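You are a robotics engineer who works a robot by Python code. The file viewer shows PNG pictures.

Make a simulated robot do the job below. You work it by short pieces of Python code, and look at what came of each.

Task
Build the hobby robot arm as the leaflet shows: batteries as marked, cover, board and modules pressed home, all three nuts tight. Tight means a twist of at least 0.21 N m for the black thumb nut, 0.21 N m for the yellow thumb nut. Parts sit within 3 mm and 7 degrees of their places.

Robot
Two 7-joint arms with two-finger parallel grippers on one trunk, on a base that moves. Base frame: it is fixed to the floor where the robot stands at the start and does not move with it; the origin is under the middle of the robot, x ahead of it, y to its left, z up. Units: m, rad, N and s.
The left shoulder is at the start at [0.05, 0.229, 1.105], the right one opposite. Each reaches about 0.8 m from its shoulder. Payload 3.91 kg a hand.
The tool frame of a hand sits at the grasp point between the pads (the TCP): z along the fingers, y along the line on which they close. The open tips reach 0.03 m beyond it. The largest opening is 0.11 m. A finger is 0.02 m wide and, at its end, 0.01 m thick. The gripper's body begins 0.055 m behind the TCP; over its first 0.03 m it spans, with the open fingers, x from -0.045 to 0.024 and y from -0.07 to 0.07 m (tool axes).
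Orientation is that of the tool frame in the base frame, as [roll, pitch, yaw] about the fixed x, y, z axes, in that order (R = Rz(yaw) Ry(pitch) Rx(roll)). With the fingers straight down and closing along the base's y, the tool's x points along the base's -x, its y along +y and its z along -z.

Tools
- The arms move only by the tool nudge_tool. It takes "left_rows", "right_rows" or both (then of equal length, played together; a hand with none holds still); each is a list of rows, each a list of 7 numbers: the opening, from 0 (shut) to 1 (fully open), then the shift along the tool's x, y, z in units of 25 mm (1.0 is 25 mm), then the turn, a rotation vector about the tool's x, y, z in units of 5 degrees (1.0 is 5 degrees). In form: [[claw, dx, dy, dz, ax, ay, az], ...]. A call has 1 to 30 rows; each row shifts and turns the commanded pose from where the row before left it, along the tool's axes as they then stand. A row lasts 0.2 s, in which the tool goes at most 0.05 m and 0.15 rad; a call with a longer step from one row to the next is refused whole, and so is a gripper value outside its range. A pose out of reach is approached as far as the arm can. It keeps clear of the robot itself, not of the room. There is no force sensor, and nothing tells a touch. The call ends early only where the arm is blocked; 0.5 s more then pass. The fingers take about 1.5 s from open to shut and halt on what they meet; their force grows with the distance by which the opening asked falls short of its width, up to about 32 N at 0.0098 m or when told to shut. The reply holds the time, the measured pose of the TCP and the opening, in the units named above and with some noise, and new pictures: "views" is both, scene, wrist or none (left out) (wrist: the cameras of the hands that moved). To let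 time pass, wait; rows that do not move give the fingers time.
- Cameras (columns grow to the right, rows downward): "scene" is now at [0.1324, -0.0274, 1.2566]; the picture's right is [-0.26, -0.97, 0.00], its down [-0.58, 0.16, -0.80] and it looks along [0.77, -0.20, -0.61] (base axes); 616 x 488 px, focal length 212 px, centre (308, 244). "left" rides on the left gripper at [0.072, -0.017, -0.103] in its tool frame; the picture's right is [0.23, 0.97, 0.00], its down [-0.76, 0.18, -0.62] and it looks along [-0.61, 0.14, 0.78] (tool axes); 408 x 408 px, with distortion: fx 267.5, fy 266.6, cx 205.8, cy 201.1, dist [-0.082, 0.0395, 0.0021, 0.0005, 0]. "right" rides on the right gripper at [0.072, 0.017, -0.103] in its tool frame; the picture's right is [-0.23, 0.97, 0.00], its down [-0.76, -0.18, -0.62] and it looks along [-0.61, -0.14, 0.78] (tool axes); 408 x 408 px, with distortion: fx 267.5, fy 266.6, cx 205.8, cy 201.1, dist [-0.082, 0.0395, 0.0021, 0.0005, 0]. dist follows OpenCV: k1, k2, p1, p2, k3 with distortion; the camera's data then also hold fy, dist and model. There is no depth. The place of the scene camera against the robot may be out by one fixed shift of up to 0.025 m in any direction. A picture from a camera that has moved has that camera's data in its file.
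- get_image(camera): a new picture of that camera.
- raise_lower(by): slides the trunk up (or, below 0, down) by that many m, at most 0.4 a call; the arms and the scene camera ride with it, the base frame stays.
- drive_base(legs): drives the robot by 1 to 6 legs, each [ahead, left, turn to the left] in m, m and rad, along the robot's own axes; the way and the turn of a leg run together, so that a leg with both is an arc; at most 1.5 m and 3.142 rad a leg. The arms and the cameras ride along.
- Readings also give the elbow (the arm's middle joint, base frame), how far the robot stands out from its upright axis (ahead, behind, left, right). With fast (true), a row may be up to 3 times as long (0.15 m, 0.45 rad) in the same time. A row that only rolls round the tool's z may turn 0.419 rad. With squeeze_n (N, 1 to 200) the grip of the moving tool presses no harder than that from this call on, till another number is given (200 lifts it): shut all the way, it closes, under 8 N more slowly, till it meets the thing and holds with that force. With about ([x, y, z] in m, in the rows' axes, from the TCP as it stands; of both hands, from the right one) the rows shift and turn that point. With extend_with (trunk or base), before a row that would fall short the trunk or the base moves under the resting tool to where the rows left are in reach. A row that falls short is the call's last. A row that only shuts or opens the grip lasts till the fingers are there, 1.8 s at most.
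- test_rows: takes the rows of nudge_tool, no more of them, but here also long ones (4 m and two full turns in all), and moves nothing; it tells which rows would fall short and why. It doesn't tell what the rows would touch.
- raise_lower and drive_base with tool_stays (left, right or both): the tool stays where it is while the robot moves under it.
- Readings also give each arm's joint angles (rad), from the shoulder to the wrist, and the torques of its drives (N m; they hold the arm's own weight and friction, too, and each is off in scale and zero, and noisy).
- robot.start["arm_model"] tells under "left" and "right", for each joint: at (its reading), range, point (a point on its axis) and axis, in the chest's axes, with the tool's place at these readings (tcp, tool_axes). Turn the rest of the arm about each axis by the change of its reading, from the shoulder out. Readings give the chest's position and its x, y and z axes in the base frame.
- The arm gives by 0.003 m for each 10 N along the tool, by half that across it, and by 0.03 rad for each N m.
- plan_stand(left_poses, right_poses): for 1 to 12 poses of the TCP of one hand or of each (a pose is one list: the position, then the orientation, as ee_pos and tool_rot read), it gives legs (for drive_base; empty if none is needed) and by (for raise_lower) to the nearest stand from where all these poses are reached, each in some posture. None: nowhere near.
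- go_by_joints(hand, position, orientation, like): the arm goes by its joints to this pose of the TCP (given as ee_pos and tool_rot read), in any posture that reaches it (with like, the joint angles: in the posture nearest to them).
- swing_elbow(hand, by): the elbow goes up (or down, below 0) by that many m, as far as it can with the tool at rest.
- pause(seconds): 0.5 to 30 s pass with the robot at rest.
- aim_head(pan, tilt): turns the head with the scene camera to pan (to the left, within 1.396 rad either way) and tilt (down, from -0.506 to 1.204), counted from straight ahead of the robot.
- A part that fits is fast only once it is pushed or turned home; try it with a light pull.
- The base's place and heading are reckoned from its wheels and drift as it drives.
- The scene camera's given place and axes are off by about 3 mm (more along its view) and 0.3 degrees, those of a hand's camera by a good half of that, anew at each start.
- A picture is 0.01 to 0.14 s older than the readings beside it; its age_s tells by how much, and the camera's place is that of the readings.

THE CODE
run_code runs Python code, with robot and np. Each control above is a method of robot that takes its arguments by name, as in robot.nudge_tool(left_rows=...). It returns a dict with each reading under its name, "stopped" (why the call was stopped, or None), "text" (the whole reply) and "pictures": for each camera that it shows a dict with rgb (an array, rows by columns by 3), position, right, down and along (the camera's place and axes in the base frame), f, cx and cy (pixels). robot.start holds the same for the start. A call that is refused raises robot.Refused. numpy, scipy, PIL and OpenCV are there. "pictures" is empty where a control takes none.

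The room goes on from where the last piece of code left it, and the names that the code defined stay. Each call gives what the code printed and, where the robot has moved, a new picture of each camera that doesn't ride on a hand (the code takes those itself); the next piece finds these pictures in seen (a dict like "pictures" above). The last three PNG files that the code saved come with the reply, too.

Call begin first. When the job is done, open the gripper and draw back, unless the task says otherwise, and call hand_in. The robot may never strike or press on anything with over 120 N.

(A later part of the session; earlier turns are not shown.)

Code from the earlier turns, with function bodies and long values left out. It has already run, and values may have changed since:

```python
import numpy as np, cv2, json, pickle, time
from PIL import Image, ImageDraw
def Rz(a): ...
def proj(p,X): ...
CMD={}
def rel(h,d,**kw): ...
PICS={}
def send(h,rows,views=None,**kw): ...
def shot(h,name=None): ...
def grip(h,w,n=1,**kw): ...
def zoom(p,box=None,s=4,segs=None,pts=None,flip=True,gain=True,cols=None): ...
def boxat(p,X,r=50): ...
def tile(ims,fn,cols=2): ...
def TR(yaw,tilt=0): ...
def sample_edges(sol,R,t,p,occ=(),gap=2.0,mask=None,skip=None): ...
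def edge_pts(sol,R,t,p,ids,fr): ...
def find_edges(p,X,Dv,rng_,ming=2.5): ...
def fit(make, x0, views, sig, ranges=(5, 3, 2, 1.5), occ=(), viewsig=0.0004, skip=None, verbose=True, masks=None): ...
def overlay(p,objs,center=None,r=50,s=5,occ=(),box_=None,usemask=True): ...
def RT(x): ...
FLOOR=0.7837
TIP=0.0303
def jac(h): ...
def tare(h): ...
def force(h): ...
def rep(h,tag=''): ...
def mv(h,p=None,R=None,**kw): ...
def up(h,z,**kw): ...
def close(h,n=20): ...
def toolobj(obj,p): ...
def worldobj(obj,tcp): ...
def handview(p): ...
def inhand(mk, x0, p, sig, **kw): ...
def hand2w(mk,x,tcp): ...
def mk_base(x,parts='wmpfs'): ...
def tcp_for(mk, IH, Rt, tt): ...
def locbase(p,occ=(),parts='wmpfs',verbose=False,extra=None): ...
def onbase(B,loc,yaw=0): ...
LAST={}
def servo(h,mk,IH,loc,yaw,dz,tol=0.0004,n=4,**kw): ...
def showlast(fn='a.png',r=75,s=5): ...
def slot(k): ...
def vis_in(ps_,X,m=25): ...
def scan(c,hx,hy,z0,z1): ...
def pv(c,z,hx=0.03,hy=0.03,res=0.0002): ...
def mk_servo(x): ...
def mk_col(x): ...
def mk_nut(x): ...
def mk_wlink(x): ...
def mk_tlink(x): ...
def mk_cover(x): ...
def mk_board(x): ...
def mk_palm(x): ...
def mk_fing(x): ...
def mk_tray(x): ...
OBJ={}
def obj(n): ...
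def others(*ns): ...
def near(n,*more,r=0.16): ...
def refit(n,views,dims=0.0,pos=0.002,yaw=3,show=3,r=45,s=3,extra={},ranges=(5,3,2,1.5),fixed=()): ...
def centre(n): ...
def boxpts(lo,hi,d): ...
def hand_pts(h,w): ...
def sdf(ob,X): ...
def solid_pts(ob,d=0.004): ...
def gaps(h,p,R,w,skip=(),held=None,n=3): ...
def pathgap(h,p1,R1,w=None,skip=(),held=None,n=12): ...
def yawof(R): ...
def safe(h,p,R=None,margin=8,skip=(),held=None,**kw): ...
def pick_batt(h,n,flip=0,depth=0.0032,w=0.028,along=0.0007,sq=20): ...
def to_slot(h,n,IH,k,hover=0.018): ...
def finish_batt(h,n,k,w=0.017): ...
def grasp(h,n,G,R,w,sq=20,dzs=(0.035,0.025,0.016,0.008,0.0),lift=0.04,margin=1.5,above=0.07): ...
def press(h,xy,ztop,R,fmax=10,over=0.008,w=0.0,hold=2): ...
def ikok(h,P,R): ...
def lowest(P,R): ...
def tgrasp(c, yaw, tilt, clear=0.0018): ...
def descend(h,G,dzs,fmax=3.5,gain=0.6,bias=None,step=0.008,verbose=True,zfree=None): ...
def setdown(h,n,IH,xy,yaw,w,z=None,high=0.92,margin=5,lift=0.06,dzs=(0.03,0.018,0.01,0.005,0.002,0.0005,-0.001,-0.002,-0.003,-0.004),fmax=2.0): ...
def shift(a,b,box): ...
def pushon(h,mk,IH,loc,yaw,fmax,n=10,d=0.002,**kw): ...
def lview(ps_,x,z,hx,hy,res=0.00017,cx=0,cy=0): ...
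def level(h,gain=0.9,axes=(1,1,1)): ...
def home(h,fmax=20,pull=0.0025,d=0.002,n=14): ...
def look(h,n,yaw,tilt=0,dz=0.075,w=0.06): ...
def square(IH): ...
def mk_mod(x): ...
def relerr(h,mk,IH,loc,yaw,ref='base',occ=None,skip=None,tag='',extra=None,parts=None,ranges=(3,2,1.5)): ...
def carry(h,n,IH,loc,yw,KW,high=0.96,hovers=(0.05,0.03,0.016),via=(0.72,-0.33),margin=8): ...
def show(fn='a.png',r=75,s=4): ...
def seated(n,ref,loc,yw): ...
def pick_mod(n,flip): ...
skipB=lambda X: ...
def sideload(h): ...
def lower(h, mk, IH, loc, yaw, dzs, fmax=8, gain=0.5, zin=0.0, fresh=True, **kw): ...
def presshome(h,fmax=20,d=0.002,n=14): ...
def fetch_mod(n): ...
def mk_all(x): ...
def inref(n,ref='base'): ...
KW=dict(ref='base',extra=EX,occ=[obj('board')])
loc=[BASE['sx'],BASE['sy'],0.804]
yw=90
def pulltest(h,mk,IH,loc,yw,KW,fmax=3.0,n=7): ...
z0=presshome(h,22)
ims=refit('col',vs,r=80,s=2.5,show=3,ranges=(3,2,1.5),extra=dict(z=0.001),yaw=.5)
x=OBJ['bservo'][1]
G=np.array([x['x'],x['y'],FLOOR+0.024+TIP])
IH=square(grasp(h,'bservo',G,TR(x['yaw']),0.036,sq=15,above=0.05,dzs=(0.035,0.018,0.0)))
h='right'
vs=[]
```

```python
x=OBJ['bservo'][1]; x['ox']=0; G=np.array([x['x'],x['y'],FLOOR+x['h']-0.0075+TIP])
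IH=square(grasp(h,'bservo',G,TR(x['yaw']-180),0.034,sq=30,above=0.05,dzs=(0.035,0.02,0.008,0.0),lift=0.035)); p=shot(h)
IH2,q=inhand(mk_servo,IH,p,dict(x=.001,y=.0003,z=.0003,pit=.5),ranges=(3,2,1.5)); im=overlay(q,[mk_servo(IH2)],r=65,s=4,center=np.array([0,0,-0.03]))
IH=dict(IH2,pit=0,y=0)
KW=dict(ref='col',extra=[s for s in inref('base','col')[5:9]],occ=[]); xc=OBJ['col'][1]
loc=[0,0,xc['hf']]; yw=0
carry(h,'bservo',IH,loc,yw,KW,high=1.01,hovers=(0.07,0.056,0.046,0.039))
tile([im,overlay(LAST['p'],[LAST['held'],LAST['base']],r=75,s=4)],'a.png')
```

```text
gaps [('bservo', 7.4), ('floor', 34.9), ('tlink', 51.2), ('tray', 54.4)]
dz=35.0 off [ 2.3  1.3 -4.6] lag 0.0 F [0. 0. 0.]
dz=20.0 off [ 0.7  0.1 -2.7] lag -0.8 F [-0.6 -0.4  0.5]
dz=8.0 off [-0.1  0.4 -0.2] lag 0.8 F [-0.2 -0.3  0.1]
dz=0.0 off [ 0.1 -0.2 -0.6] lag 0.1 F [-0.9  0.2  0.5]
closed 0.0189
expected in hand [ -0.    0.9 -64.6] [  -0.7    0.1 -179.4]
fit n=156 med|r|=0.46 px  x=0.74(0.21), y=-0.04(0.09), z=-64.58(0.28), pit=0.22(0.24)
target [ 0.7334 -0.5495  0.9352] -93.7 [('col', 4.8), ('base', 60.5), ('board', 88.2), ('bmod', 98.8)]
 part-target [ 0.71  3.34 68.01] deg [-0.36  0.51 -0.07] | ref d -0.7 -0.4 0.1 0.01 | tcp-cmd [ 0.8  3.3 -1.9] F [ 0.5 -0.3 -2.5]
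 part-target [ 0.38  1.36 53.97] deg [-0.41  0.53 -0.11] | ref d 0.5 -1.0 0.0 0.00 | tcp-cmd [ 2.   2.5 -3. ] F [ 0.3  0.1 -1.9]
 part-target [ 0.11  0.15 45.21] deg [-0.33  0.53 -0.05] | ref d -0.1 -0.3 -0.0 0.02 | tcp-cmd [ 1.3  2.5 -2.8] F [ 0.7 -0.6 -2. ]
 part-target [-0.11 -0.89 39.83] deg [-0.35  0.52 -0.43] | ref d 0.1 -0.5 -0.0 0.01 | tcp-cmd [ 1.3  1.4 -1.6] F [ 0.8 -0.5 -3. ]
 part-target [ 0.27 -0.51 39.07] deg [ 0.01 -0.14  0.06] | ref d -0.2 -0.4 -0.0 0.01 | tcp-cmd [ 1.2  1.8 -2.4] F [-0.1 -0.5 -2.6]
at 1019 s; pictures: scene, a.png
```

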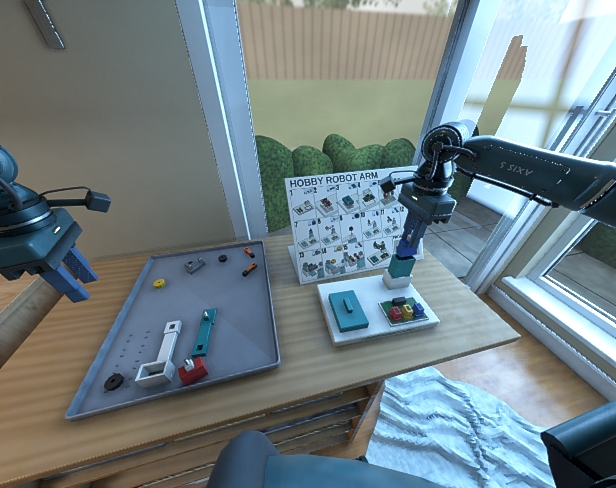

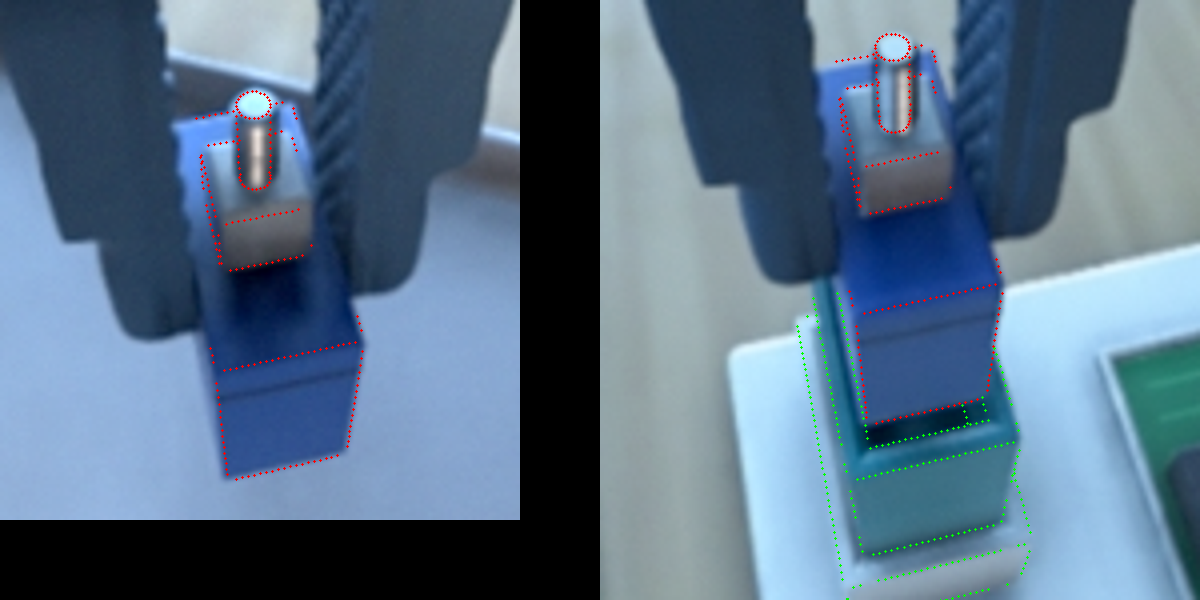

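```python
e=lower(h,mk_servo,IH,loc,yw,[0.036,0.034,0.032,0.030,0.028,0.025,0.020,0.015,0.010,0.006,0.003,0.0,-0.002,-0.004],fmax=8,zin=0.031,**KW); show()
```

```text
part-target [ 0.27 -0.51 39.08] deg [ 0.01 -0.14  0.06] | ref d -0.2 -0.4 -0.0 0.01 | tcp-cmd [ 1.2  1.8 -2.4] F [-0.1 -0.5 -2.6]
dz=36.0 part-target [ 0.39 -0.42 36.73] deg [-0.04 -0.05  0.09] | ref d 0.2 0.1 -0.0 0.02 | tcp-cmd [ 1.8  2.1 -1.6] F [0.6 0.  0.4]
dz=34.0 part-target [-0.49 -0.25 35.41] deg [ 0.01 -0.08  0.1 ] | ref d 0.1 0.0 0.0 0.01 | tcp-cmd [ 0.9  2.  -0.9] F [0.4 0.1 0.4]
dz=32.0 part-target [ 0.67  0.59 32.41] deg [-0.04 -0.05  0.06] | ref d -0.1 -0.5 0.0 0.02 | tcp-cmd [ 1.8  2.3 -1.9] F [ 0.6  0.4 -0. ]
dz=30.0 part-target [ 0.49 -0.62 31.16] deg [-0.   -0.06  0.07] | ref d -0.7 0.1 -0.0 0.02 | tcp-cmd [ 1.3  2.  -1.2] F [0.  0.1 0.1]
dz=28.0 part-target [-0.48 -0.41 28.71] deg [ 0.03 -0.07  0.07] | ref d 0.2 -0.2 0.0 0.01 | tcp-cmd [ 1.4  1.6 -1.6] F [ 0.4  0.2 -0.2]
dz=25.0 part-target [-0.3   0.53 26.47] deg [-0.15 -0.08  0.09] | ref d 0.3 -1.3 0.0 0.03 | tcp-cmd [ 1.8  1.6 -0.8] F [0.5 0.9 0.4]
dz=20.0 part-target [-0.42  0.13 21.58] deg [-0.02 -0.13  0.05] | ref d -0.6 -1.6 0.1 0.02 | tcp-cmd [ 0.6  0.8 -0.6] F [-0.4  0.   0.6]
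dz=15.0 part-target [-0.47 -0.11 15.16] deg [-0.04 -0.07  0.11] | ref d -0.5 -0.4 0.1 0.01 | tcp-cmd [ 0.7  1.7 -2.1] F [-0.3  0.2  0.7]
dz=10.0 part-target [-0.33 -0.01 10.28] deg [-0.03 -0.19  0.14] | ref d -0.1 -0.6 0.1 0.00 | tcp-cmd [ 1.1  1.7 -2. ] F [-1.   0.4  0.2]
dz=6.0 part-target [-0.27 -0.08  6.29] deg [-0.04 -0.09  0.12] | ref d 0.2 -0.9 0.1 0.01 | tcp-cmd [ 1.6  1.3 -2. ] F [-0.2  0.2  0.2]
dz=3.0 part-target [-1.89  0.05  4.27] deg [-0.04 -0.22  0.14] | ref d 0.1 -1.4 0.1 -0.02 | tcp-cmd [-0.2  1.  -1. ] F [-2.3  0.3 -0.7]
dz=0.0 part-target [-0.25 -0.04  2.26] deg [-0.02 -0.25  0.06] | ref d -0.3 -0.1 0.1 0.01 | tcp-cmd [ 0.5  2.1 -0. ] F [-0.2  0.7 -5.8]
dz=-2.0 part-target [-0.27  0.02  2.15] deg [-0.03 -0.24  0.07] | ref d -0.2 -0.1 0.0 0.00 | tcp-cmd [0.6 2.1 1.8] F [ 0.2  0.7 -7.7]
dz=-4.0 part-target [-0.28  0.02  2.12] deg [-0.09 -0.24  0.06] | ref d -0.2 -0.1 0.0 0.00 | tcp-cmd [0.6 2.2 3.8] F [  0.7   1.2 -11.8]
at 1027 s; pictures: scene, a.png
```

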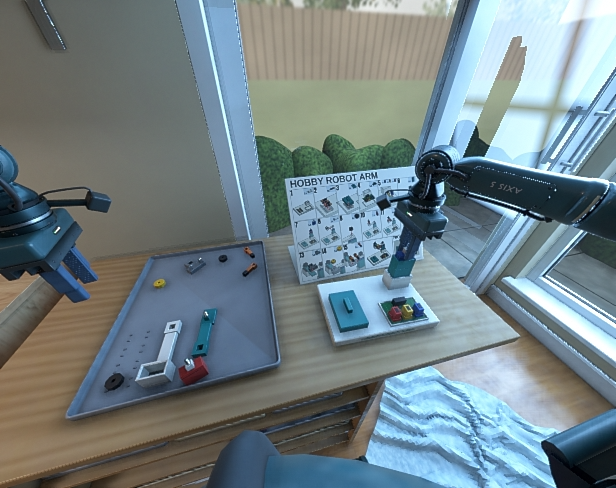

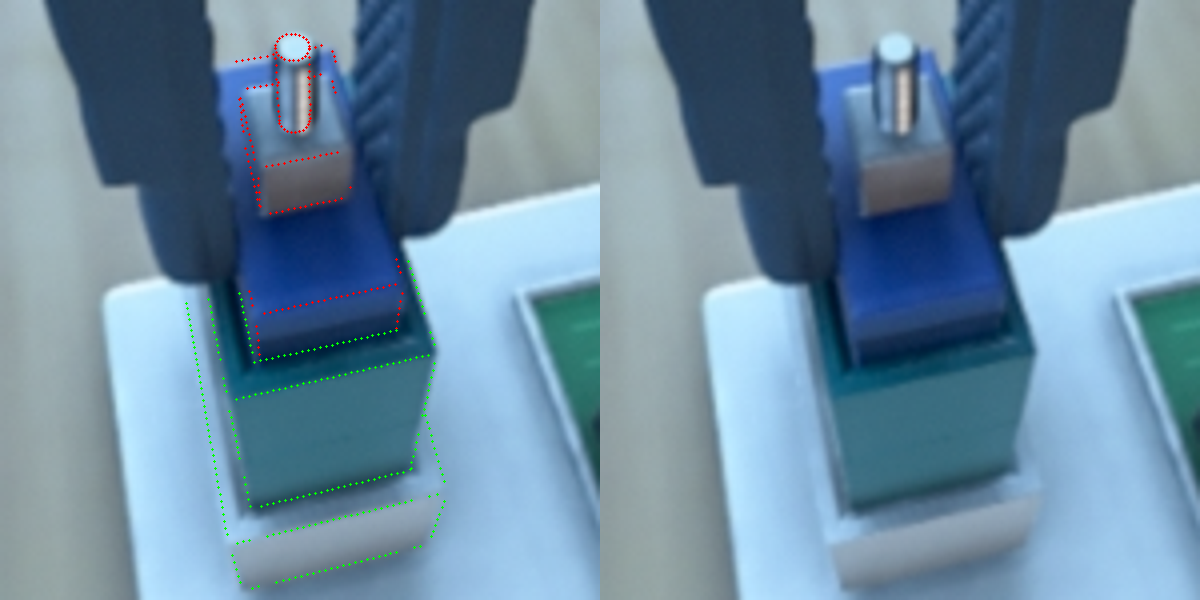

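```python
z0=presshome(h,22); fast=pulltest(h,mk_servo,IH,loc,yw,KW,n=9)
```

```text
push cmd 931.6 z 937.3 F [  1.6   1.5 -15.4]
push cmd 929.6 z 937.3 F [  2.6   2.1 -19.8]
push cmd 927.6 z 938.0 F [  3.2   3.1 -22.8]
unloaded F [ 0.4  0.9 -7.7]
before part-target [0.09 0.33 2.86] deg [-0.04 -0.2   0.07] | ref d 0.2 -0.1 0.0 0.00 | tcp-cmd [1.5 2.4 2.5] F [ 0.4  0.9 -7.7]
pull part-target [0.1  0.33 2.88] deg [-0.03 -0.19  0.06] | ref d 0.2 -0.2 0.0 0.01 | tcp-cmd [1.5 2.4 1.5] F [-0.1  0.5 -5.2]
pull part-target [0.08 0.35 2.94] deg [-0.02 -0.11  0.06] | ref d 0.0 -0.2 0.0 0.01 | tcp-cmd [1.4 2.4 0.6] F [-0.1  0.3 -3.3]
pull part-target [0.07 0.33 2.93] deg [-0.02 -0.1   0.06] | ref d 0.0 -0.1 0.0 0.01 | tcp-cmd [ 1.4  2.4 -0.4] F [-0.7  0.1 -2.1]
pull part-target [0.03 0.35 3.  ] deg [-0.02 -0.09  0.07] | ref d -0.1 -0.2 0.0 0.01 | tcp-cmd [ 1.2  2.4 -1.4] F [-0.5  0.1  0.3]
pull part-target [-0.14  0.1   3.08] deg [-0.05 -0.11  0.09] | ref d -0.3 -0.1 0.0 0.00 | tcp-cmd [ 0.8  2.2 -2.3] F [-0.6  0.   2.6]
pull part-target [ 0.04 -1.55  4.8 ] deg [-0.06 -0.18  0.13] | ref d 0.2 -0.1 0.0 0.01 | tcp-cmd [ 1.4  0.6 -1.5] F [-0.5 -0.1  2. ]
LOOSE
at 1033 s; pictures: scene
```

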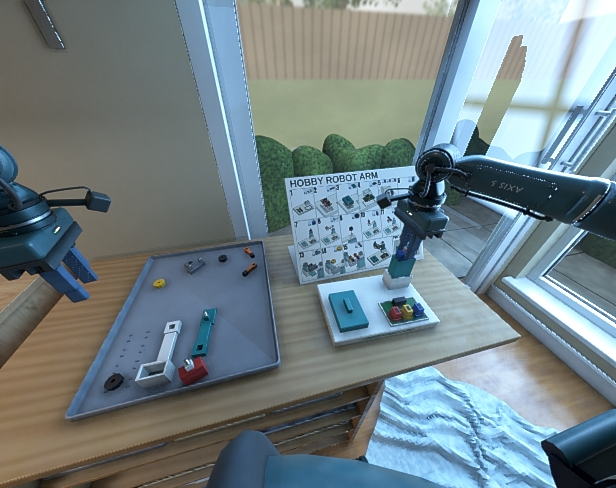

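```python
def imshift(a,b,X,r=18):
    u,v=np.round(proj(a,X)[0]).astype(int); return tuple(float(v_) for v_ in shift(a,b,(u-r,v-r,u+r,v+r)))
pn=shot(h); Xc=obj('col')[2]+[0,0.024,0.075]
print(imshift(LAST['ph'],pn,Xc), proj(pn,[Xc,Xc-[0,0,0.001]]),force(h))
for k in range(2):
    rel(h,[0,0,0.001],quiet=True,hold=1); pn=shot(h); print(imshift(LAST['ph'],pn,Xc),force(h).round(1),(pn['tcp'][0]-CMD[h][0]).round(4))
bx=boxat(pn,Xc+[0,0,0.02],45); tile([zoom(LAST['ph'],bx,6),zoom(pn,bx,6)],'a.png')
```

```text
(0.14, -1.2, 0.94) [[197.5855  97.1982]
 [197.6189  96.6868]] [-0.452  -0.0813  2.0353]
(0.86, -2.1, 0.93) [ 0.2 -0.1  1. ] [ 0.0003  0.0014 -0.0017]
(0.82, -2.1, 0.93) [0.1 0.3 0.9] [ 0.0004  0.0015 -0.0027]
at 1034 s; pictures: scene, a.png
```

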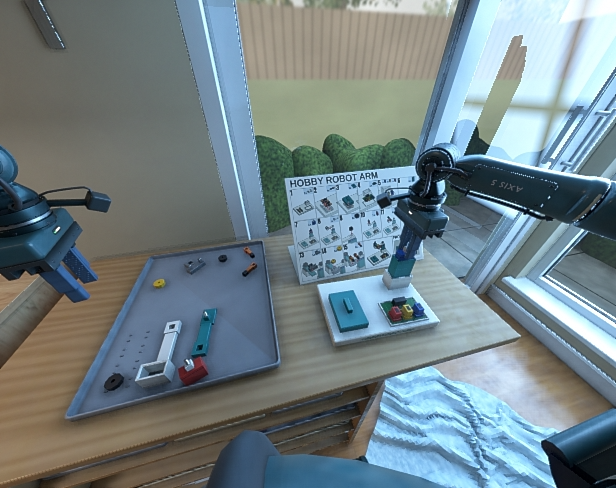

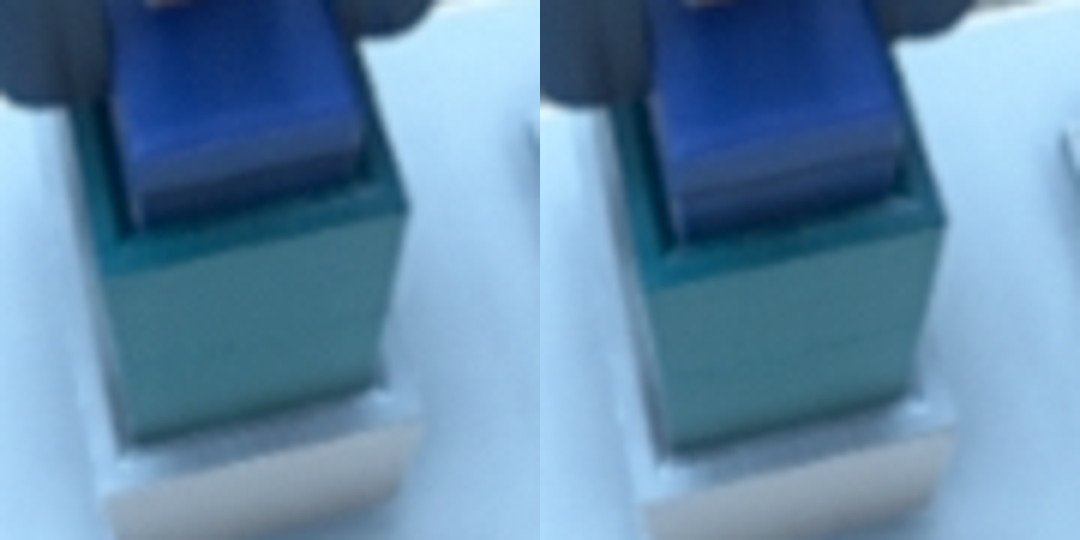

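```python
ref=LAST['ph']
def track(tag):
    pn=shot(h); s=imshift(ref,pn,Xc); print(tag,f'cmd {CMD[h][0][2]*1000:.1f} z {pn["tcp"][0][2]*1000:.1f} shift {s} F {force(h).round(1)}'); return s
up(h,0.934,step=0.004); track('')
for i in range(10):
    rel(h,[0,0,-0.002],quiet=True,hold=1); track('push')
    if -force(h)[2]>35: break
send(h,[[0,0,0,0,0,0,0]]*5); track('held')
up(h,0.938,step=0.004); s0=track('')
for i in range(7):
    rel(h,[0,0,0.001],quiet=True,hold=1); s=track('pull')
    if force(h)[2]>4.5 or s[1]-s0[1]<-0.9: break
```

```text
cmd 934.0 z 937.7 shift (-0.02, -0.12, 0.96) F [ 0.6  1.2 -8.5]
push cmd 932.0 z 937.6 shift (-0.11, -0.13, 0.97) F [  1.3   0.1 -12.5]
push cmd 930.0 z 937.6 shift (-0.03, -0.04, 0.97) F [  2.4   1.4 -16.6]
push cmd 928.0 z 937.5 shift (0.01, -0.02, 0.98) F [  3.1   2.5 -20.1]
push cmd 926.0 z 937.1 shift (-0.1, -0.0, 0.98) F [  4.4   3.  -25.6]
push cmd 924.0 z 937.1 shift (-0.13, 0.04, 0.97) F [  4.6   3.4 -27.1]
push cmd 922.0 z 937.1 shift (-0.1, 0.1, 0.96) F [  4.7   4.2 -30.6]
push cmd 920.0 z 936.9 shift (-0.3, 0.14, 0.94) F [  5.6   4.3 -33.5]
push cmd 918.0 z 937.0 shift (-1.89, 0.81, 0.95) F [  4.1   5.1 -35.9]
held cmd 918.0 z 937.0 shift (-1.86, 0.81, 0.95) F [  4.2   5.4 -35.6]
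 cmd 938.0 z 937.5 shift (-0.74, 0.03, 0.97) F [-3.1  0.5 -1. ]
pull cmd 939.0 z 938.5 shift (-0.74, 0.03, 0.97) F [-3.8  0.3  1.2]
pull cmd 940.0 z 938.6 shift (-0.73, 0.01, 0.97) F [-3.3  0.   0.1]
pull cmd 941.0 z 938.7 shift (-0.66, 0.03, 0.96) F [-3.6  0.1  1.5]
pull cmd 942.0 z 939.0 shift (-0.88, -0.3, 0.9) F [-2.2  0.5  2.3]
pull cmd 943.0 z 940.6 shift (0.03, -0.7, 0.9) F [-3.2  0.3  2.2]
pull cmd 944.0 z 940.9 shift (0.01, -0.76, 0.9) F [-3.6  0.2  2.2]
pull cmd 945.0 z 943.0 shift (-0.22, -0.92, 0.85) F [-1.7  0.4  1.7]
at 1045 s; pictures: scene
```

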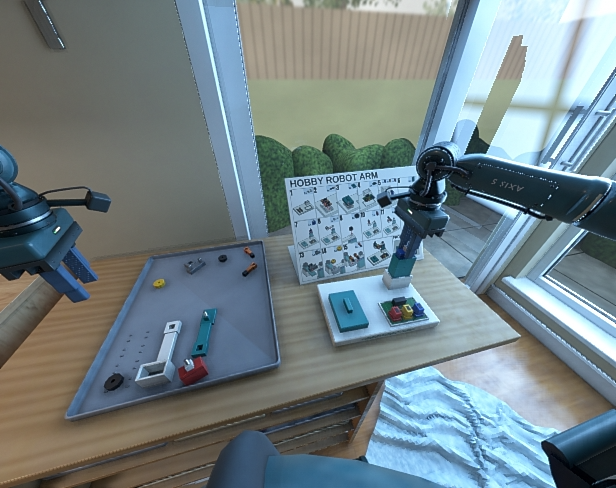

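```python
pn=shot(h); bx=boxat(pn,Xc+[0,0,0.012],60); tile([zoom(ref,bx,5),zoom(pn,bx,5)],'a.png')
for n,X in dict(coltop=obj('col')[2]+[0,0.024,0.085],sock=obj('col')[2]+[0,0.03,0.02],servo=obj('col')[2]+[0,0.01,0.115]).items(): print(n,imshift(ref,pn,X,10))
```

```text
coltop (2.61, -1.02, 0.94)
sock (4.679999828338623, -2.67, 0.85)
servo (0.35, 0.14, 0.93)
at 1045 s; pictures: a.png
```

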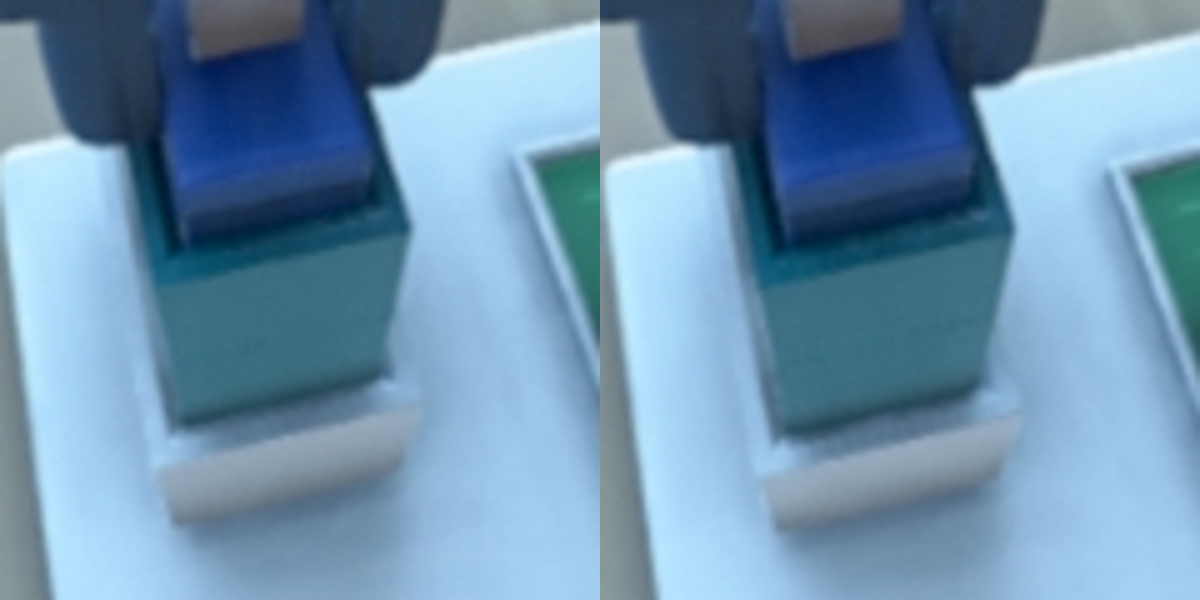

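```python
rel(h,[0.0005,0,0],quiet=True)
for z in (0.941,0.938,0.935,0.932,0.929): up(h,z,step=0.004); track('down')
up(h,0.937,step=0.004); track('unload')
grip(h,0.034,2); up(h,0.985,step=0.012); OBJ['col'][1]['hf']=0.068; loc=[0,0,0.068]; seated('bservo','col',loc,0); grip(h,0.11); vs=[shot(h)]
safe(h,[0.715,-0.55,0.975],TR(-10,-10)); vs.append(shot(h))
safe(h,[0.72,-0.55,0.99],TR(-170,10)); vs.append(shot(h))
safe(h,[0.725,-0.56,0.98],TR(-260,0)); vs.append(shot(h))
print(obj('col')[2],obj('bservo')[2]); VC=vs
ims=refit('col',vs,r=80,s=2.5,show=0,ranges=(3,2,1.5),extra=dict(z=0.002),yaw=.5)
ims=refit('bservo',vs,r=60,s=3,show=4,ranges=(3,2,1.5),extra=dict(z=0.002),yaw=.7); tile(ims,'a.png',4)
```

```text
down cmd 941.0 z 939.1 shift (0.2, -0.74, 0.94) F [0.1 0.2 0.3]
down cmd 938.0 z 937.1 shift (-0.7, 0.07, 0.97) F [ 0.9  0.4 -3. ]
down cmd 935.0 z 936.9 shift (-0.51, 0.2, 0.96) F [ 0.6  0.9 -6.6]
down cmd 932.0 z 937.1 shift (-0.57, 0.18, 0.96) F [  1.3  -0.1 -11. ]
down cmd 929.0 z 937.0 shift (-0.4, 0.06, 0.95) F [  3.5   2.2 -19. ]
unload cmd 937.0 z 937.1 shift (-0.55, 0.19, 0.96) F [ 0.7  0.5 -3.1]
[ 0.7333 -0.5502  0.8046] [ 0.7333 -0.5502  0.8726]
col 4 fit n=441 med|r|=0.20 px  x=733.19(0.21), y=-550.21(0.22), yaw=86.35(0.21), z=805.55(0.42)
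bservo 4 fit n=652 med|r|=0.37 px  x=733.01(0.22), y=-550.32(0.22), yaw=86.41(0.30), z=873.72(0.40)
at 1066 s; pictures: scene, a.png
```

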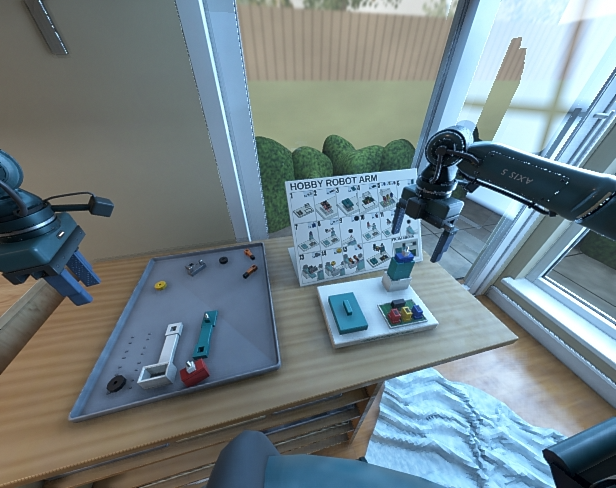

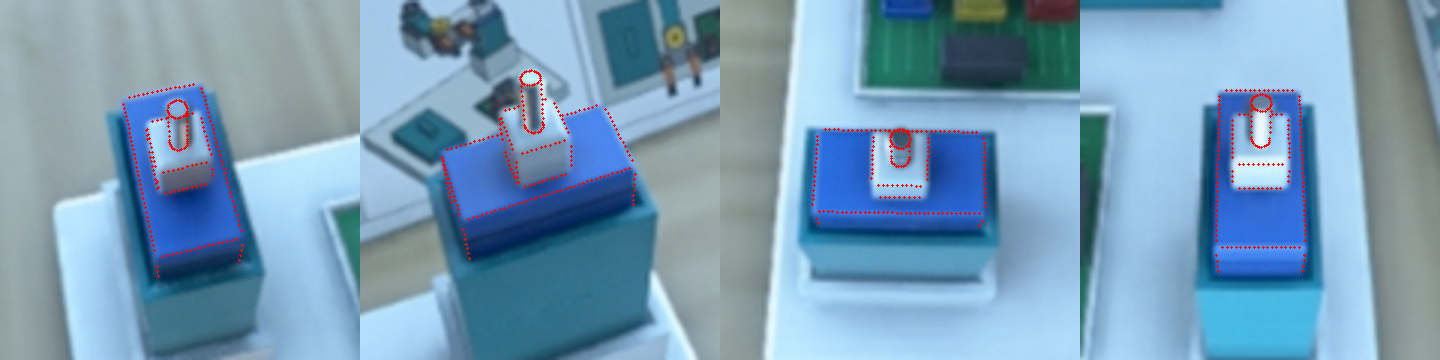

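```python
safe(h,[0.66,-0.58,1.02],TR(-120,0))
h='left'; x=OBJ['wlink'][1]; grip(h,0.09)
safe(h,[0.70,0.03,0.91],TR(x['yaw'])); pa=shot(h)
ims=refit('wlink',[pa,PICS['T0'],PICS['T9'],PICS['T8']],r=100,s=2,show=1,ranges=(3,2,1.5))
x=OBJ['wlink'][1]; G=np.array([x['x'],x['y'],FLOOR+0.002+TIP])+Rz(x['yaw'])@[0.062,0,0]
IH=square(grasp(h,'wlink',G,TR(x['yaw']),0.040,sq=20,above=0.06,dzs=(0.04,0.02,0.008,0.0)))
p=setdown(h,'wlink',IH,(0.775,-0.14),178,0.04,high=0.92); ims+=refit('wlink',[p],r=100,s=2,show=1)
up(h,0.93); grip(h,0.07); x=OBJ['nut1'][1]
safe(h,[0.66,0.107,0.87],TR(90)); pa=shot(h)
safe(h,[0.655,0.107,0.86],TR(10)); pb=shot(h)
ims+=refit('nut1',[pa,pb],dims=0.0007,r=40,s=5,show=2); tile(ims,'a.png',4)
```

```text
wlink 4 fit n=1478 med|r|=0.20 px  x=753.25(0.21), y=23.72(0.21), yaw=178.30(0.06)
gaps [('floor', 2.0), ('wlink', 8.1), ('rservo', 18.3), ('tlink', 21.1)]
dz=40.0 off [ 1.9 -1.   1.7] lag 0.0 F [0. 0. 0.]
dz=20.0 off [ 1.5  0.9 -0.4] lag -1.1 F [ 0.2  0.1 -0.7]
dz=8.0 off [-0.4  1.4 -0.1] lag -0.5 F [-0.1  0.   0.5]
dz=0.0 off [-0.4  1.   0.7] lag 0.8 F [ 0.6  0.  -0.2]
closed 0.0231
expected in hand [-62.4   1.2 -33.2] [ 0.1 -0.2 -0.1]
gaps [('floor', 0.0), ('tray', 33.1), ('tlink', 41.4), ('rservo', 44.1)]
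dz=30.0 off [2.  0.3 0.8] lag 0.0 F [0. 0. 0.]
dz=18.0 off [1.4 0.1 0.6] lag 0.1 F [-0.4  0.5  0.6]
dz=10.0 off [1.5 1.7 2.5] lag 2.1 F [-0.6  0.8  0.5]
dz=5.0 off [0.6 0.3 0.8] lag 1.4 F [0.  0.2 0. ]
dz=2.0 off [ 0.8 -0.7  0.8] lag 1.0 F [-0.4  0.4 -0.6]
dz=0.5 off [-1.1  0.   0.2] lag 0.1 F [-0.4  1.2  0.4]
dz=-1.0 off [-0.7 -0.4  0.9] lag 0.7 F [-1.1  0.5 -0.6]
dz=-2.0 off [-0.7 -0.5  1.9] lag 1.7 F [-1.   0.3 -1.8]
dz=-3.0 off [-0.7 -0.4  2.8] lag 2.7 F [-0.1  1.6 -3.6]
CONTACT
set down at [ 0.7745 -0.1406  0.7837]
wlink 1 fit n=460 med|r|=0.31 px  x=773.16(0.40), y=-141.12(0.40), yaw=177.65(0.08)
nut1 2 fit n=75 med|r|=0.37 px  x=657.11(0.35), y=106.01(0.35), r=13.57(0.14), h=12.75(0.58)
at 1107 s; pictures: scene, a.png
```

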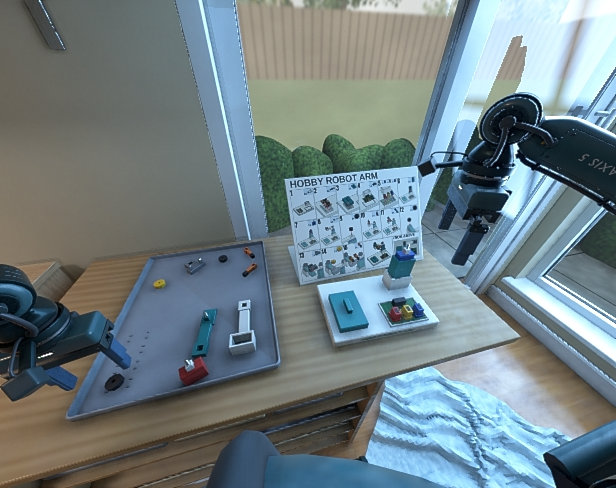

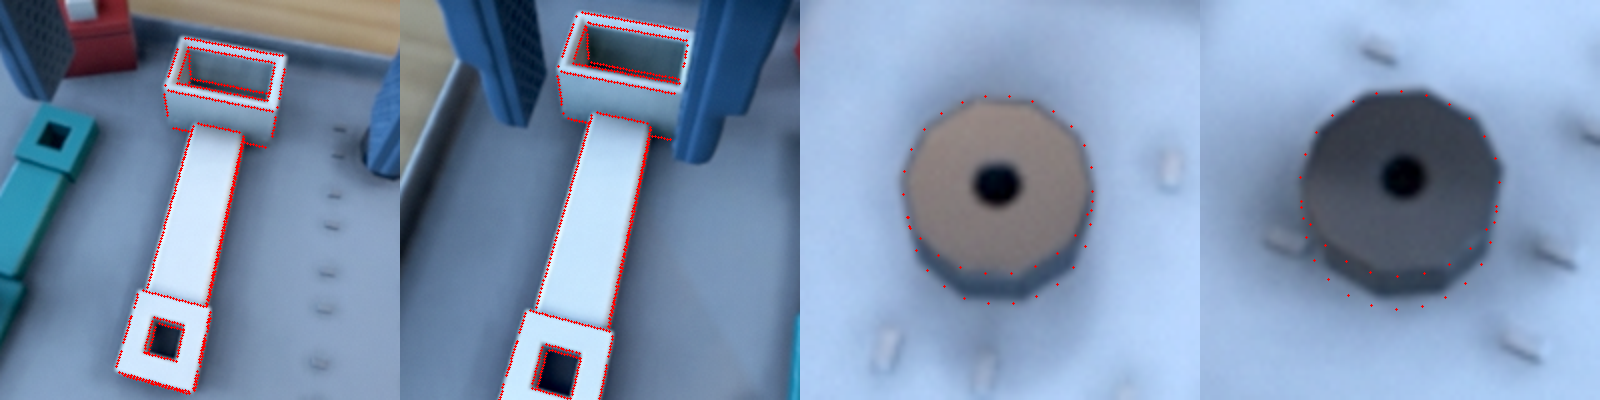

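```python
src=open('lib9.py').read()
src=src.replace("        elif s[0]=='c':\n            a=s[2]-s[1];L_=","        elif s[0] in 'ck':\n            a=s[2]-s[1];L_=").replace("        elif s[0]=='c':\n            ts=","        elif s[0] in 'ck':\n            ts=")
src=src.replace("        elif s[0]=='l': A.append(s[1]);B.append(s[2]);K.append(5)","        elif s[0]=='l': A.append(s[1]);B.append(s[2]);K.append(5)\n        elif s[0]=='p': A.append(s[1]);B.append(s[2]);K.append(4)")
open('lib9.py','w').write(src); exec(src)
src=open('lib15.py').read().replace("        elif s[0]=='c':\n            a=s[2]","        elif s[0] in 'ck':\n            a=s[2]").replace("elif s[0]=='c': A,B,K=edges_of([s],","elif s[0] in 'ck': A,B,K=edges_of([('c',)+tuple(s[1:])],")
open('lib15.py','w').write(src); exec(src)
def mk_nut2(x):
    th=np.radians(np.arange(11)*36+18); Rc=x['a']/np.cos(np.radians(18)); V=np.c_[Rc*np.cos(th),Rc*np.sin(th),0*th]; u=np.array([0,0,x['h']])
    S_=[('k',np.zeros(3),u,x['a'])]
    for i in range(10): S_+=[('l',V[i]+u,V[i+1]+u),('l',V[i],V[i+1]),('l',V[i],V[i]+u)]
    th=np.radians(np.arange(17)*22.5); C=np.c_[x['rh']*np.cos(th),x['rh']*np.sin(th),0*th]+u
    S_+=[('p',C[i],C[i+1]) for i in range(16)]
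    return (S_,)+RT(x)
def nutfit(n,vs,free={},scan=True):
    x0=OBJ[n][1]; best_=None
    for y0 in (range(0,36,9) if scan else [x0['yaw']]):
        x,vv=fit(mk_nut2,dict(x0,yaw=y0),vs,dict(x=.002,y=.002,yaw=6,**free),verbose=False,ranges=(4,2.5,1.5)); sc=0
        for v in vv:
            sol,R,t=mk_nut2(x); ids,fr=sample_edges(sol,R,t,v); X,Dv=edge_pts(sol,R,t,v,ids,fr); uv,nr,w=find_edges(v,X,Dv,1.5); sc+=(w*np.exp(-(((proj(v,X)-uv)*nr).sum(1)/0.4)**2)).sum()
        if best_ is None or sc>best_[0]: best_=(sc,x)
    x,vv=fit(mk_nut2,best_[1],vs,dict(x=.001,y=.001,yaw=3,**free),ranges=(2,1.5)); OBJ[n]=(mk_nut2,x); LAST['vv']=vv
    return [overlay(v,[mk_nut2(x)],r=40,s=5,center=centre(n)) for v in vv]
for n in('nut1','nut2','ynut'):
    x=OBJ[n][1]; OBJ[n]=(mk_nut2,dict(x=x['x'],y=x['y'],z=FLOOR,yaw=0,pit=0,rol=0,a=0.0132,h=0.011,rh=0.0028))
OBJ['nut1'][1]['z']=FLOOR+0.002
tile(nutfit('nut1',[pa,pb,PICS['T0']],dict(z=.002,a=.0005,h=.001,rh=.0004,pit=3,rol=3)),'a.png',3)
```

```text
fit n=206 med|r|=0.20 px  x=657.13(0.31), y=105.39(0.36), yaw=28.21(1.70), z=787.75(0.99), a=13.18(0.11), h=10.27(0.63), rh=3.08(0.13), pit=1.02(1.22), rol=1.20(1.29)
at 1107 s; pictures: a.png
```

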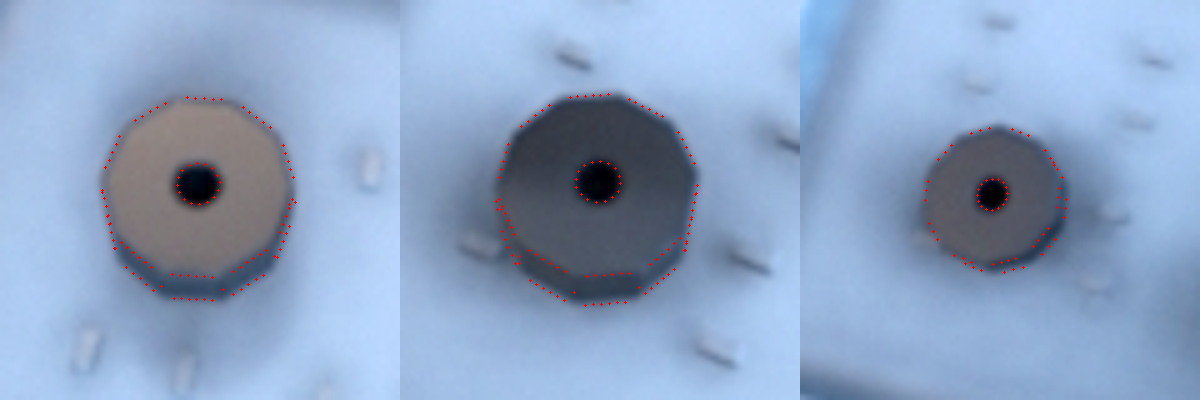

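```python
import inspect
import re
import glob
src={}
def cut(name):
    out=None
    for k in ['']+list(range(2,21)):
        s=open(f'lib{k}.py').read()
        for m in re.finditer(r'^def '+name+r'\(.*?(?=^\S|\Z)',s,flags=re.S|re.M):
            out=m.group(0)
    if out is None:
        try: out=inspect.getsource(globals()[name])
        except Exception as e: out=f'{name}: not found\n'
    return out
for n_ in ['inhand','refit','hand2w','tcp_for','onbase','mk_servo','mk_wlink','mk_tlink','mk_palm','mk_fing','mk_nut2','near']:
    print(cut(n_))
```

```text
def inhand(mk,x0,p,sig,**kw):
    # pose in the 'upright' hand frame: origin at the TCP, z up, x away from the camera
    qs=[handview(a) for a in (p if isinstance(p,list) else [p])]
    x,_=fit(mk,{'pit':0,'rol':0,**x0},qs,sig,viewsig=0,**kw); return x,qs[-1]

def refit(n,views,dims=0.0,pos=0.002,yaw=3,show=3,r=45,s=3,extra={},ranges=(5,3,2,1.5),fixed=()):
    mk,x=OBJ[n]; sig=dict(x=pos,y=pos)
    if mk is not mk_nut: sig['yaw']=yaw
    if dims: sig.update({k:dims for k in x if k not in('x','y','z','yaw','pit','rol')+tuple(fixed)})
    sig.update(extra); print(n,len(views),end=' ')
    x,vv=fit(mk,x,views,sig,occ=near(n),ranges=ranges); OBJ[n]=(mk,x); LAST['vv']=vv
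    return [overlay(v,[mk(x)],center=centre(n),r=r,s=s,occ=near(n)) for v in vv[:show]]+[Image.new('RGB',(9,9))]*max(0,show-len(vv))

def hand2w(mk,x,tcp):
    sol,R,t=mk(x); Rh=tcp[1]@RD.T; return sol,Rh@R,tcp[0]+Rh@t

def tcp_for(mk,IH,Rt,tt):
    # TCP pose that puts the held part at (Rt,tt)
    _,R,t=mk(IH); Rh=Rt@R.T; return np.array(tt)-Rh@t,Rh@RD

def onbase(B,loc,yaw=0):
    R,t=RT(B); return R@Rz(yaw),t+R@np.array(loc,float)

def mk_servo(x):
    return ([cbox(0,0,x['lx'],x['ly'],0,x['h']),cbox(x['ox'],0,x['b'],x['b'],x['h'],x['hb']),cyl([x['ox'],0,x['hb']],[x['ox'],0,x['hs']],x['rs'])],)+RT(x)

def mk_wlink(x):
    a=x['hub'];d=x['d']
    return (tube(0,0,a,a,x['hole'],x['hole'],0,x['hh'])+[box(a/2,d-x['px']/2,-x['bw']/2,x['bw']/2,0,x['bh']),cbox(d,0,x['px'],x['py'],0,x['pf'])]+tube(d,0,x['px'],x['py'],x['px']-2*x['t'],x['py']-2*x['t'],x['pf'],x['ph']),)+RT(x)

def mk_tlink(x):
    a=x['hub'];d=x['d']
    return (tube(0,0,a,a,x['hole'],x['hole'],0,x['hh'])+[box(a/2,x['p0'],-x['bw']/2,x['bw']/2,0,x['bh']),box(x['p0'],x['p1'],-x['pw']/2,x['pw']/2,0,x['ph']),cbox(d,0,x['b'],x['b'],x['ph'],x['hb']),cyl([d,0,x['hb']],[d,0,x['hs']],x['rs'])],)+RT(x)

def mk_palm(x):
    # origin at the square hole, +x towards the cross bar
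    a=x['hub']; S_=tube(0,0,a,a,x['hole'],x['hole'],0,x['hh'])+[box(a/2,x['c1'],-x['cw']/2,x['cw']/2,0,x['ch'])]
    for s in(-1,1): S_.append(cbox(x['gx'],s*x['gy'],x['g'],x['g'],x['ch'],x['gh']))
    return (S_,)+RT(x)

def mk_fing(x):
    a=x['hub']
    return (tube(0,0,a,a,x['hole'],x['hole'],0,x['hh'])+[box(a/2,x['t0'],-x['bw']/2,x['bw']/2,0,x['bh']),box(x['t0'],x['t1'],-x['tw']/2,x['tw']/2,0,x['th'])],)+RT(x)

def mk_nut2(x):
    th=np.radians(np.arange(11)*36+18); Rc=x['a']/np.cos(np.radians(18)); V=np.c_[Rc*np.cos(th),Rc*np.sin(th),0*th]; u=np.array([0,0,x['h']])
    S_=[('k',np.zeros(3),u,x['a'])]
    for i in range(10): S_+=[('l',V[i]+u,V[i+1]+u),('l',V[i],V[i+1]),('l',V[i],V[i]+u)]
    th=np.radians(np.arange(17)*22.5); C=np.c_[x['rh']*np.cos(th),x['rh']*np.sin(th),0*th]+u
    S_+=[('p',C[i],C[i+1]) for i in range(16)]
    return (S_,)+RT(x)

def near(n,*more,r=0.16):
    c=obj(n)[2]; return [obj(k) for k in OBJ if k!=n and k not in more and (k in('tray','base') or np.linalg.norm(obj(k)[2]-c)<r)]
at 1107 s; pictures: none, as the robot has not moved
```

```python
for n_,(mk_,x_) in OBJ.items():
    if n_ in ('bservo','rservo','wlink','tlink','nut1','nut2','ynut','palm','fing1','fing2','col','base'): print(n_,mk_.__name__,{k:round(float(v),4) for k,v in x_.items() if np.isscalar(v)})
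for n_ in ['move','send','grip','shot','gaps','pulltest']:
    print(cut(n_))
```

```text
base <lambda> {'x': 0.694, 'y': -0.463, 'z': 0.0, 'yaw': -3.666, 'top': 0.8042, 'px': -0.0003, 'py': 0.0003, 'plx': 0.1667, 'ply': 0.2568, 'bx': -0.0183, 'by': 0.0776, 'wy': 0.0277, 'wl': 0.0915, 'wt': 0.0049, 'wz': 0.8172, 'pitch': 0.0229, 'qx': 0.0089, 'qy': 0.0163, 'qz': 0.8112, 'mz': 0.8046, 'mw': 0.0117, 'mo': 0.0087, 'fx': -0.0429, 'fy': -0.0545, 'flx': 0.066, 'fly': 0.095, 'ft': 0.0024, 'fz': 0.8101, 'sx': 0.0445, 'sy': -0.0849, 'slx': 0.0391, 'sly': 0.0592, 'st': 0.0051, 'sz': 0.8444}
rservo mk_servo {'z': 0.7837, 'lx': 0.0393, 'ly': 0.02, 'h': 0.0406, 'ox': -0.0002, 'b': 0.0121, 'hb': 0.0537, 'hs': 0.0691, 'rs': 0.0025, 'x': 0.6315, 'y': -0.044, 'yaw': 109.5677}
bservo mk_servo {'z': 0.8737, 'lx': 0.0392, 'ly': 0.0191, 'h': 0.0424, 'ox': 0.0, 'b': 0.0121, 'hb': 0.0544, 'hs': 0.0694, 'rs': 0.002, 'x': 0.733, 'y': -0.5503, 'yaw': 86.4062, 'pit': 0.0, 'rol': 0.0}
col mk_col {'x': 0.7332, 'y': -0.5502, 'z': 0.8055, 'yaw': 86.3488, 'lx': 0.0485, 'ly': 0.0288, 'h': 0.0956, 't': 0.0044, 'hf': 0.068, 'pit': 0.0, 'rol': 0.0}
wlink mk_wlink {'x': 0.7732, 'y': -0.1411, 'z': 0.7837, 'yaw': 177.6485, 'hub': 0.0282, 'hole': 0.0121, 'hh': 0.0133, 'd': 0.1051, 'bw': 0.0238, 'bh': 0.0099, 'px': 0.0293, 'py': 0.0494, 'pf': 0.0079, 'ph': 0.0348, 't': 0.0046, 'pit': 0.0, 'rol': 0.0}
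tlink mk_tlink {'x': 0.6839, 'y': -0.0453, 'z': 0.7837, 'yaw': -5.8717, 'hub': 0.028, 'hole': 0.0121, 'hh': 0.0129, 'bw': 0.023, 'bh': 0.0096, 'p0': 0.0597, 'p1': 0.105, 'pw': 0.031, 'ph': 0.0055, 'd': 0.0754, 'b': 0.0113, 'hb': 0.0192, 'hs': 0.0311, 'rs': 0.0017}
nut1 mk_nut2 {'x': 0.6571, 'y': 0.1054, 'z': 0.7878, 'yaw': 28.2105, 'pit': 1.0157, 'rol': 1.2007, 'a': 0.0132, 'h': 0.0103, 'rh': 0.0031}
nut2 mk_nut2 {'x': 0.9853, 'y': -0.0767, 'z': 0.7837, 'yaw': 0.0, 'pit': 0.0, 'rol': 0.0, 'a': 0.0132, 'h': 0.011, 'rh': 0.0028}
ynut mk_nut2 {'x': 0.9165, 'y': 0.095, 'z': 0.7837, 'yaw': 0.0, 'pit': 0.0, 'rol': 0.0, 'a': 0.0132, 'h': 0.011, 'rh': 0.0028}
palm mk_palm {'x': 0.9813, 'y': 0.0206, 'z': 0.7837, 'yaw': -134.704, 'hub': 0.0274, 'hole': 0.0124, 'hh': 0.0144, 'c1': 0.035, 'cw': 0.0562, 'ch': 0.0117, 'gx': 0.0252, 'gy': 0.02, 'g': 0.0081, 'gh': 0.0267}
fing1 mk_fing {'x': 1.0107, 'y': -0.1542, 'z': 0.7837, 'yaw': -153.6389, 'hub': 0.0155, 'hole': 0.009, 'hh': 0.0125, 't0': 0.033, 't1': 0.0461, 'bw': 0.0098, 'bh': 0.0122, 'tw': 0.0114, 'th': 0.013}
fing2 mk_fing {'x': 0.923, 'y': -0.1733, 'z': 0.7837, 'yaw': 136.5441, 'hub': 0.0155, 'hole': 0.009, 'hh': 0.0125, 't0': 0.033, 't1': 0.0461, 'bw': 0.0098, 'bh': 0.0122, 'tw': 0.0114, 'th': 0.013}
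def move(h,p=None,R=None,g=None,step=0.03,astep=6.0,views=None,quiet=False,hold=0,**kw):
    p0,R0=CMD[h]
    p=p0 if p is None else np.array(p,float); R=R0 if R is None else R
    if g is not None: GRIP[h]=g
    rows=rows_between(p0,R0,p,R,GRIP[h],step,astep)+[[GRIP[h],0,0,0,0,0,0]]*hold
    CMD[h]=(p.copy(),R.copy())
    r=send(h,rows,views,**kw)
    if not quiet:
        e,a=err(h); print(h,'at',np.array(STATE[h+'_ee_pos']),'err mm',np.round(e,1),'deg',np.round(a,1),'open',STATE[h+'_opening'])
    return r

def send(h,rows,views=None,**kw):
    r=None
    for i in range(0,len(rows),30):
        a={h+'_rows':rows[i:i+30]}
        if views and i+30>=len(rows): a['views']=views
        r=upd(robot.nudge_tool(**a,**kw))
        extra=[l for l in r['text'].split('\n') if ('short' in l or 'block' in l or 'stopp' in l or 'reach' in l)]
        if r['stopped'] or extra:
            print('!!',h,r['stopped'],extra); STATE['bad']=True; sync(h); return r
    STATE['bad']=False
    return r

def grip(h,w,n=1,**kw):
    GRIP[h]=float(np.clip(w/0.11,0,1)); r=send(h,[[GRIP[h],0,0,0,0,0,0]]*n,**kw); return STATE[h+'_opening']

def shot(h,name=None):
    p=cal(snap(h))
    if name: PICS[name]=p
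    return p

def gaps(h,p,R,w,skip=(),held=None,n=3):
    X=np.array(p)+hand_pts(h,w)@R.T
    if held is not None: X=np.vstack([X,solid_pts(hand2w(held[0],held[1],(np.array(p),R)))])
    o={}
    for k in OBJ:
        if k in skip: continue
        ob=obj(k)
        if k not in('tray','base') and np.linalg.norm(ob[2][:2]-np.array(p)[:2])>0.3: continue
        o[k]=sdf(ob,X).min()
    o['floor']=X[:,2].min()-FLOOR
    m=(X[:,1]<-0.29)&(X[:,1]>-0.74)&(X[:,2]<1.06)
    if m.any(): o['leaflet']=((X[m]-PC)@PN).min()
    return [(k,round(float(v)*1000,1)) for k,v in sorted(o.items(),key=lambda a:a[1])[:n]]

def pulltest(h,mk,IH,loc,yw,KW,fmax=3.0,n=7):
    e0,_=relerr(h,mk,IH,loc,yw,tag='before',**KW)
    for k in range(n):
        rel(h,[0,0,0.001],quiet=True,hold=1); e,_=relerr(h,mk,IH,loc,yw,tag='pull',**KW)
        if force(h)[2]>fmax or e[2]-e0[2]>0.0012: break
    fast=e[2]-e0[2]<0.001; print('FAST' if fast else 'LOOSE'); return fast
at 1107 s; pictures: none, as the robot has not moved
```

View /workdir/runs/start0/a.png

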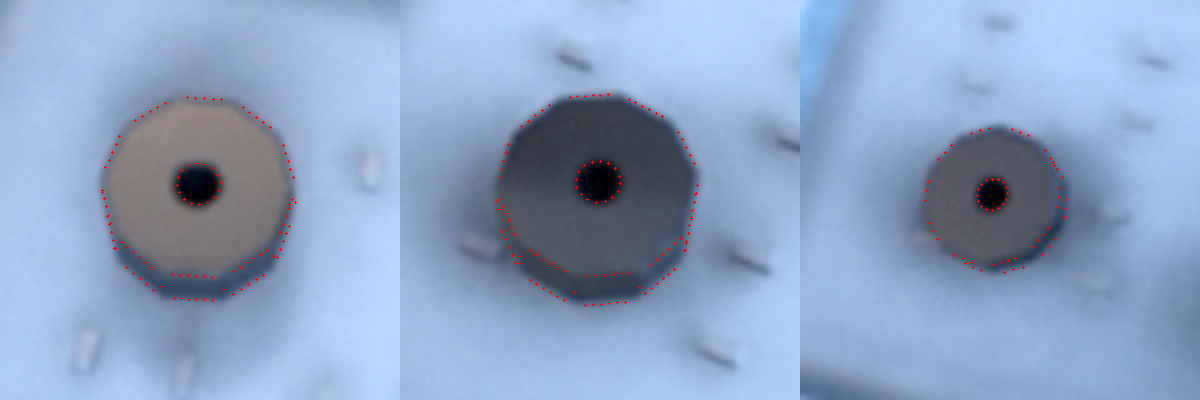

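```python
h='left'; x=OBJ['nut1'][1]; x.update(pit=0,rol=0)
G=np.array([x['x'],x['y'],0.7877+0.001+TIP]); R=TR(10.2)
IHn=grasp(h,'nut1',G,R,0.042,sq=15,above=0.04,lift=0.05)
p=rep(h)
IHn2,q=inhand(mk_nut2,IHn,p,dict(x=.001,y=.001,z=.002,yaw=3))
tile([overlay(q,[mk_nut2(IHn2)],r=55,s=5,usemask=False),zoom(p,boxat(p,hand2w(mk_nut2,IHn2,p['tcp'])[2],55),5),Image.fromarray(p['rgb'])],'a.png')
```

```text
gaps [('floor', 5.0), ('nut1', 7.9), ('tray', 14.1), ('rservo', 70.7)]
dz=35.0 off [3.8 0.9 3. ] lag 0.0 F [0. 0. 0.]
dz=25.0 off [-1.  -0.5  0.2] lag -1.0 F [-0.5  0.7  1.4]
dz=16.0 off [ 1.4 -0.5 -0.1] lag -0.8 F [0.1 0.3 0.9]
dz=8.0 off [-0.2  0.2  0.3] lag 0.1 F [-0.1  0.4 -0. ]
dz=0.0 off [-0.5 -0.7 -0.3] lag -0.6 F [-1.5  1.2  2.5]
closed 0.0258
expected in hand [  0.4   0.8 -31.1] [ 0.4  0.2 18.3]
 left tcp [656.2 106.  869. ] err [1.6 0.6 1.8] rot [-0.31 -0.36 -0.22] open 25.8 F [-0.5  0.2  1.1]
fit n=44 med|r|=0.23 px  x=0.70(0.46), y=0.40(0.21), z=-32.87(0.86), yaw=18.05(2.15)
at 1115 s; pictures: scene, a.png
```

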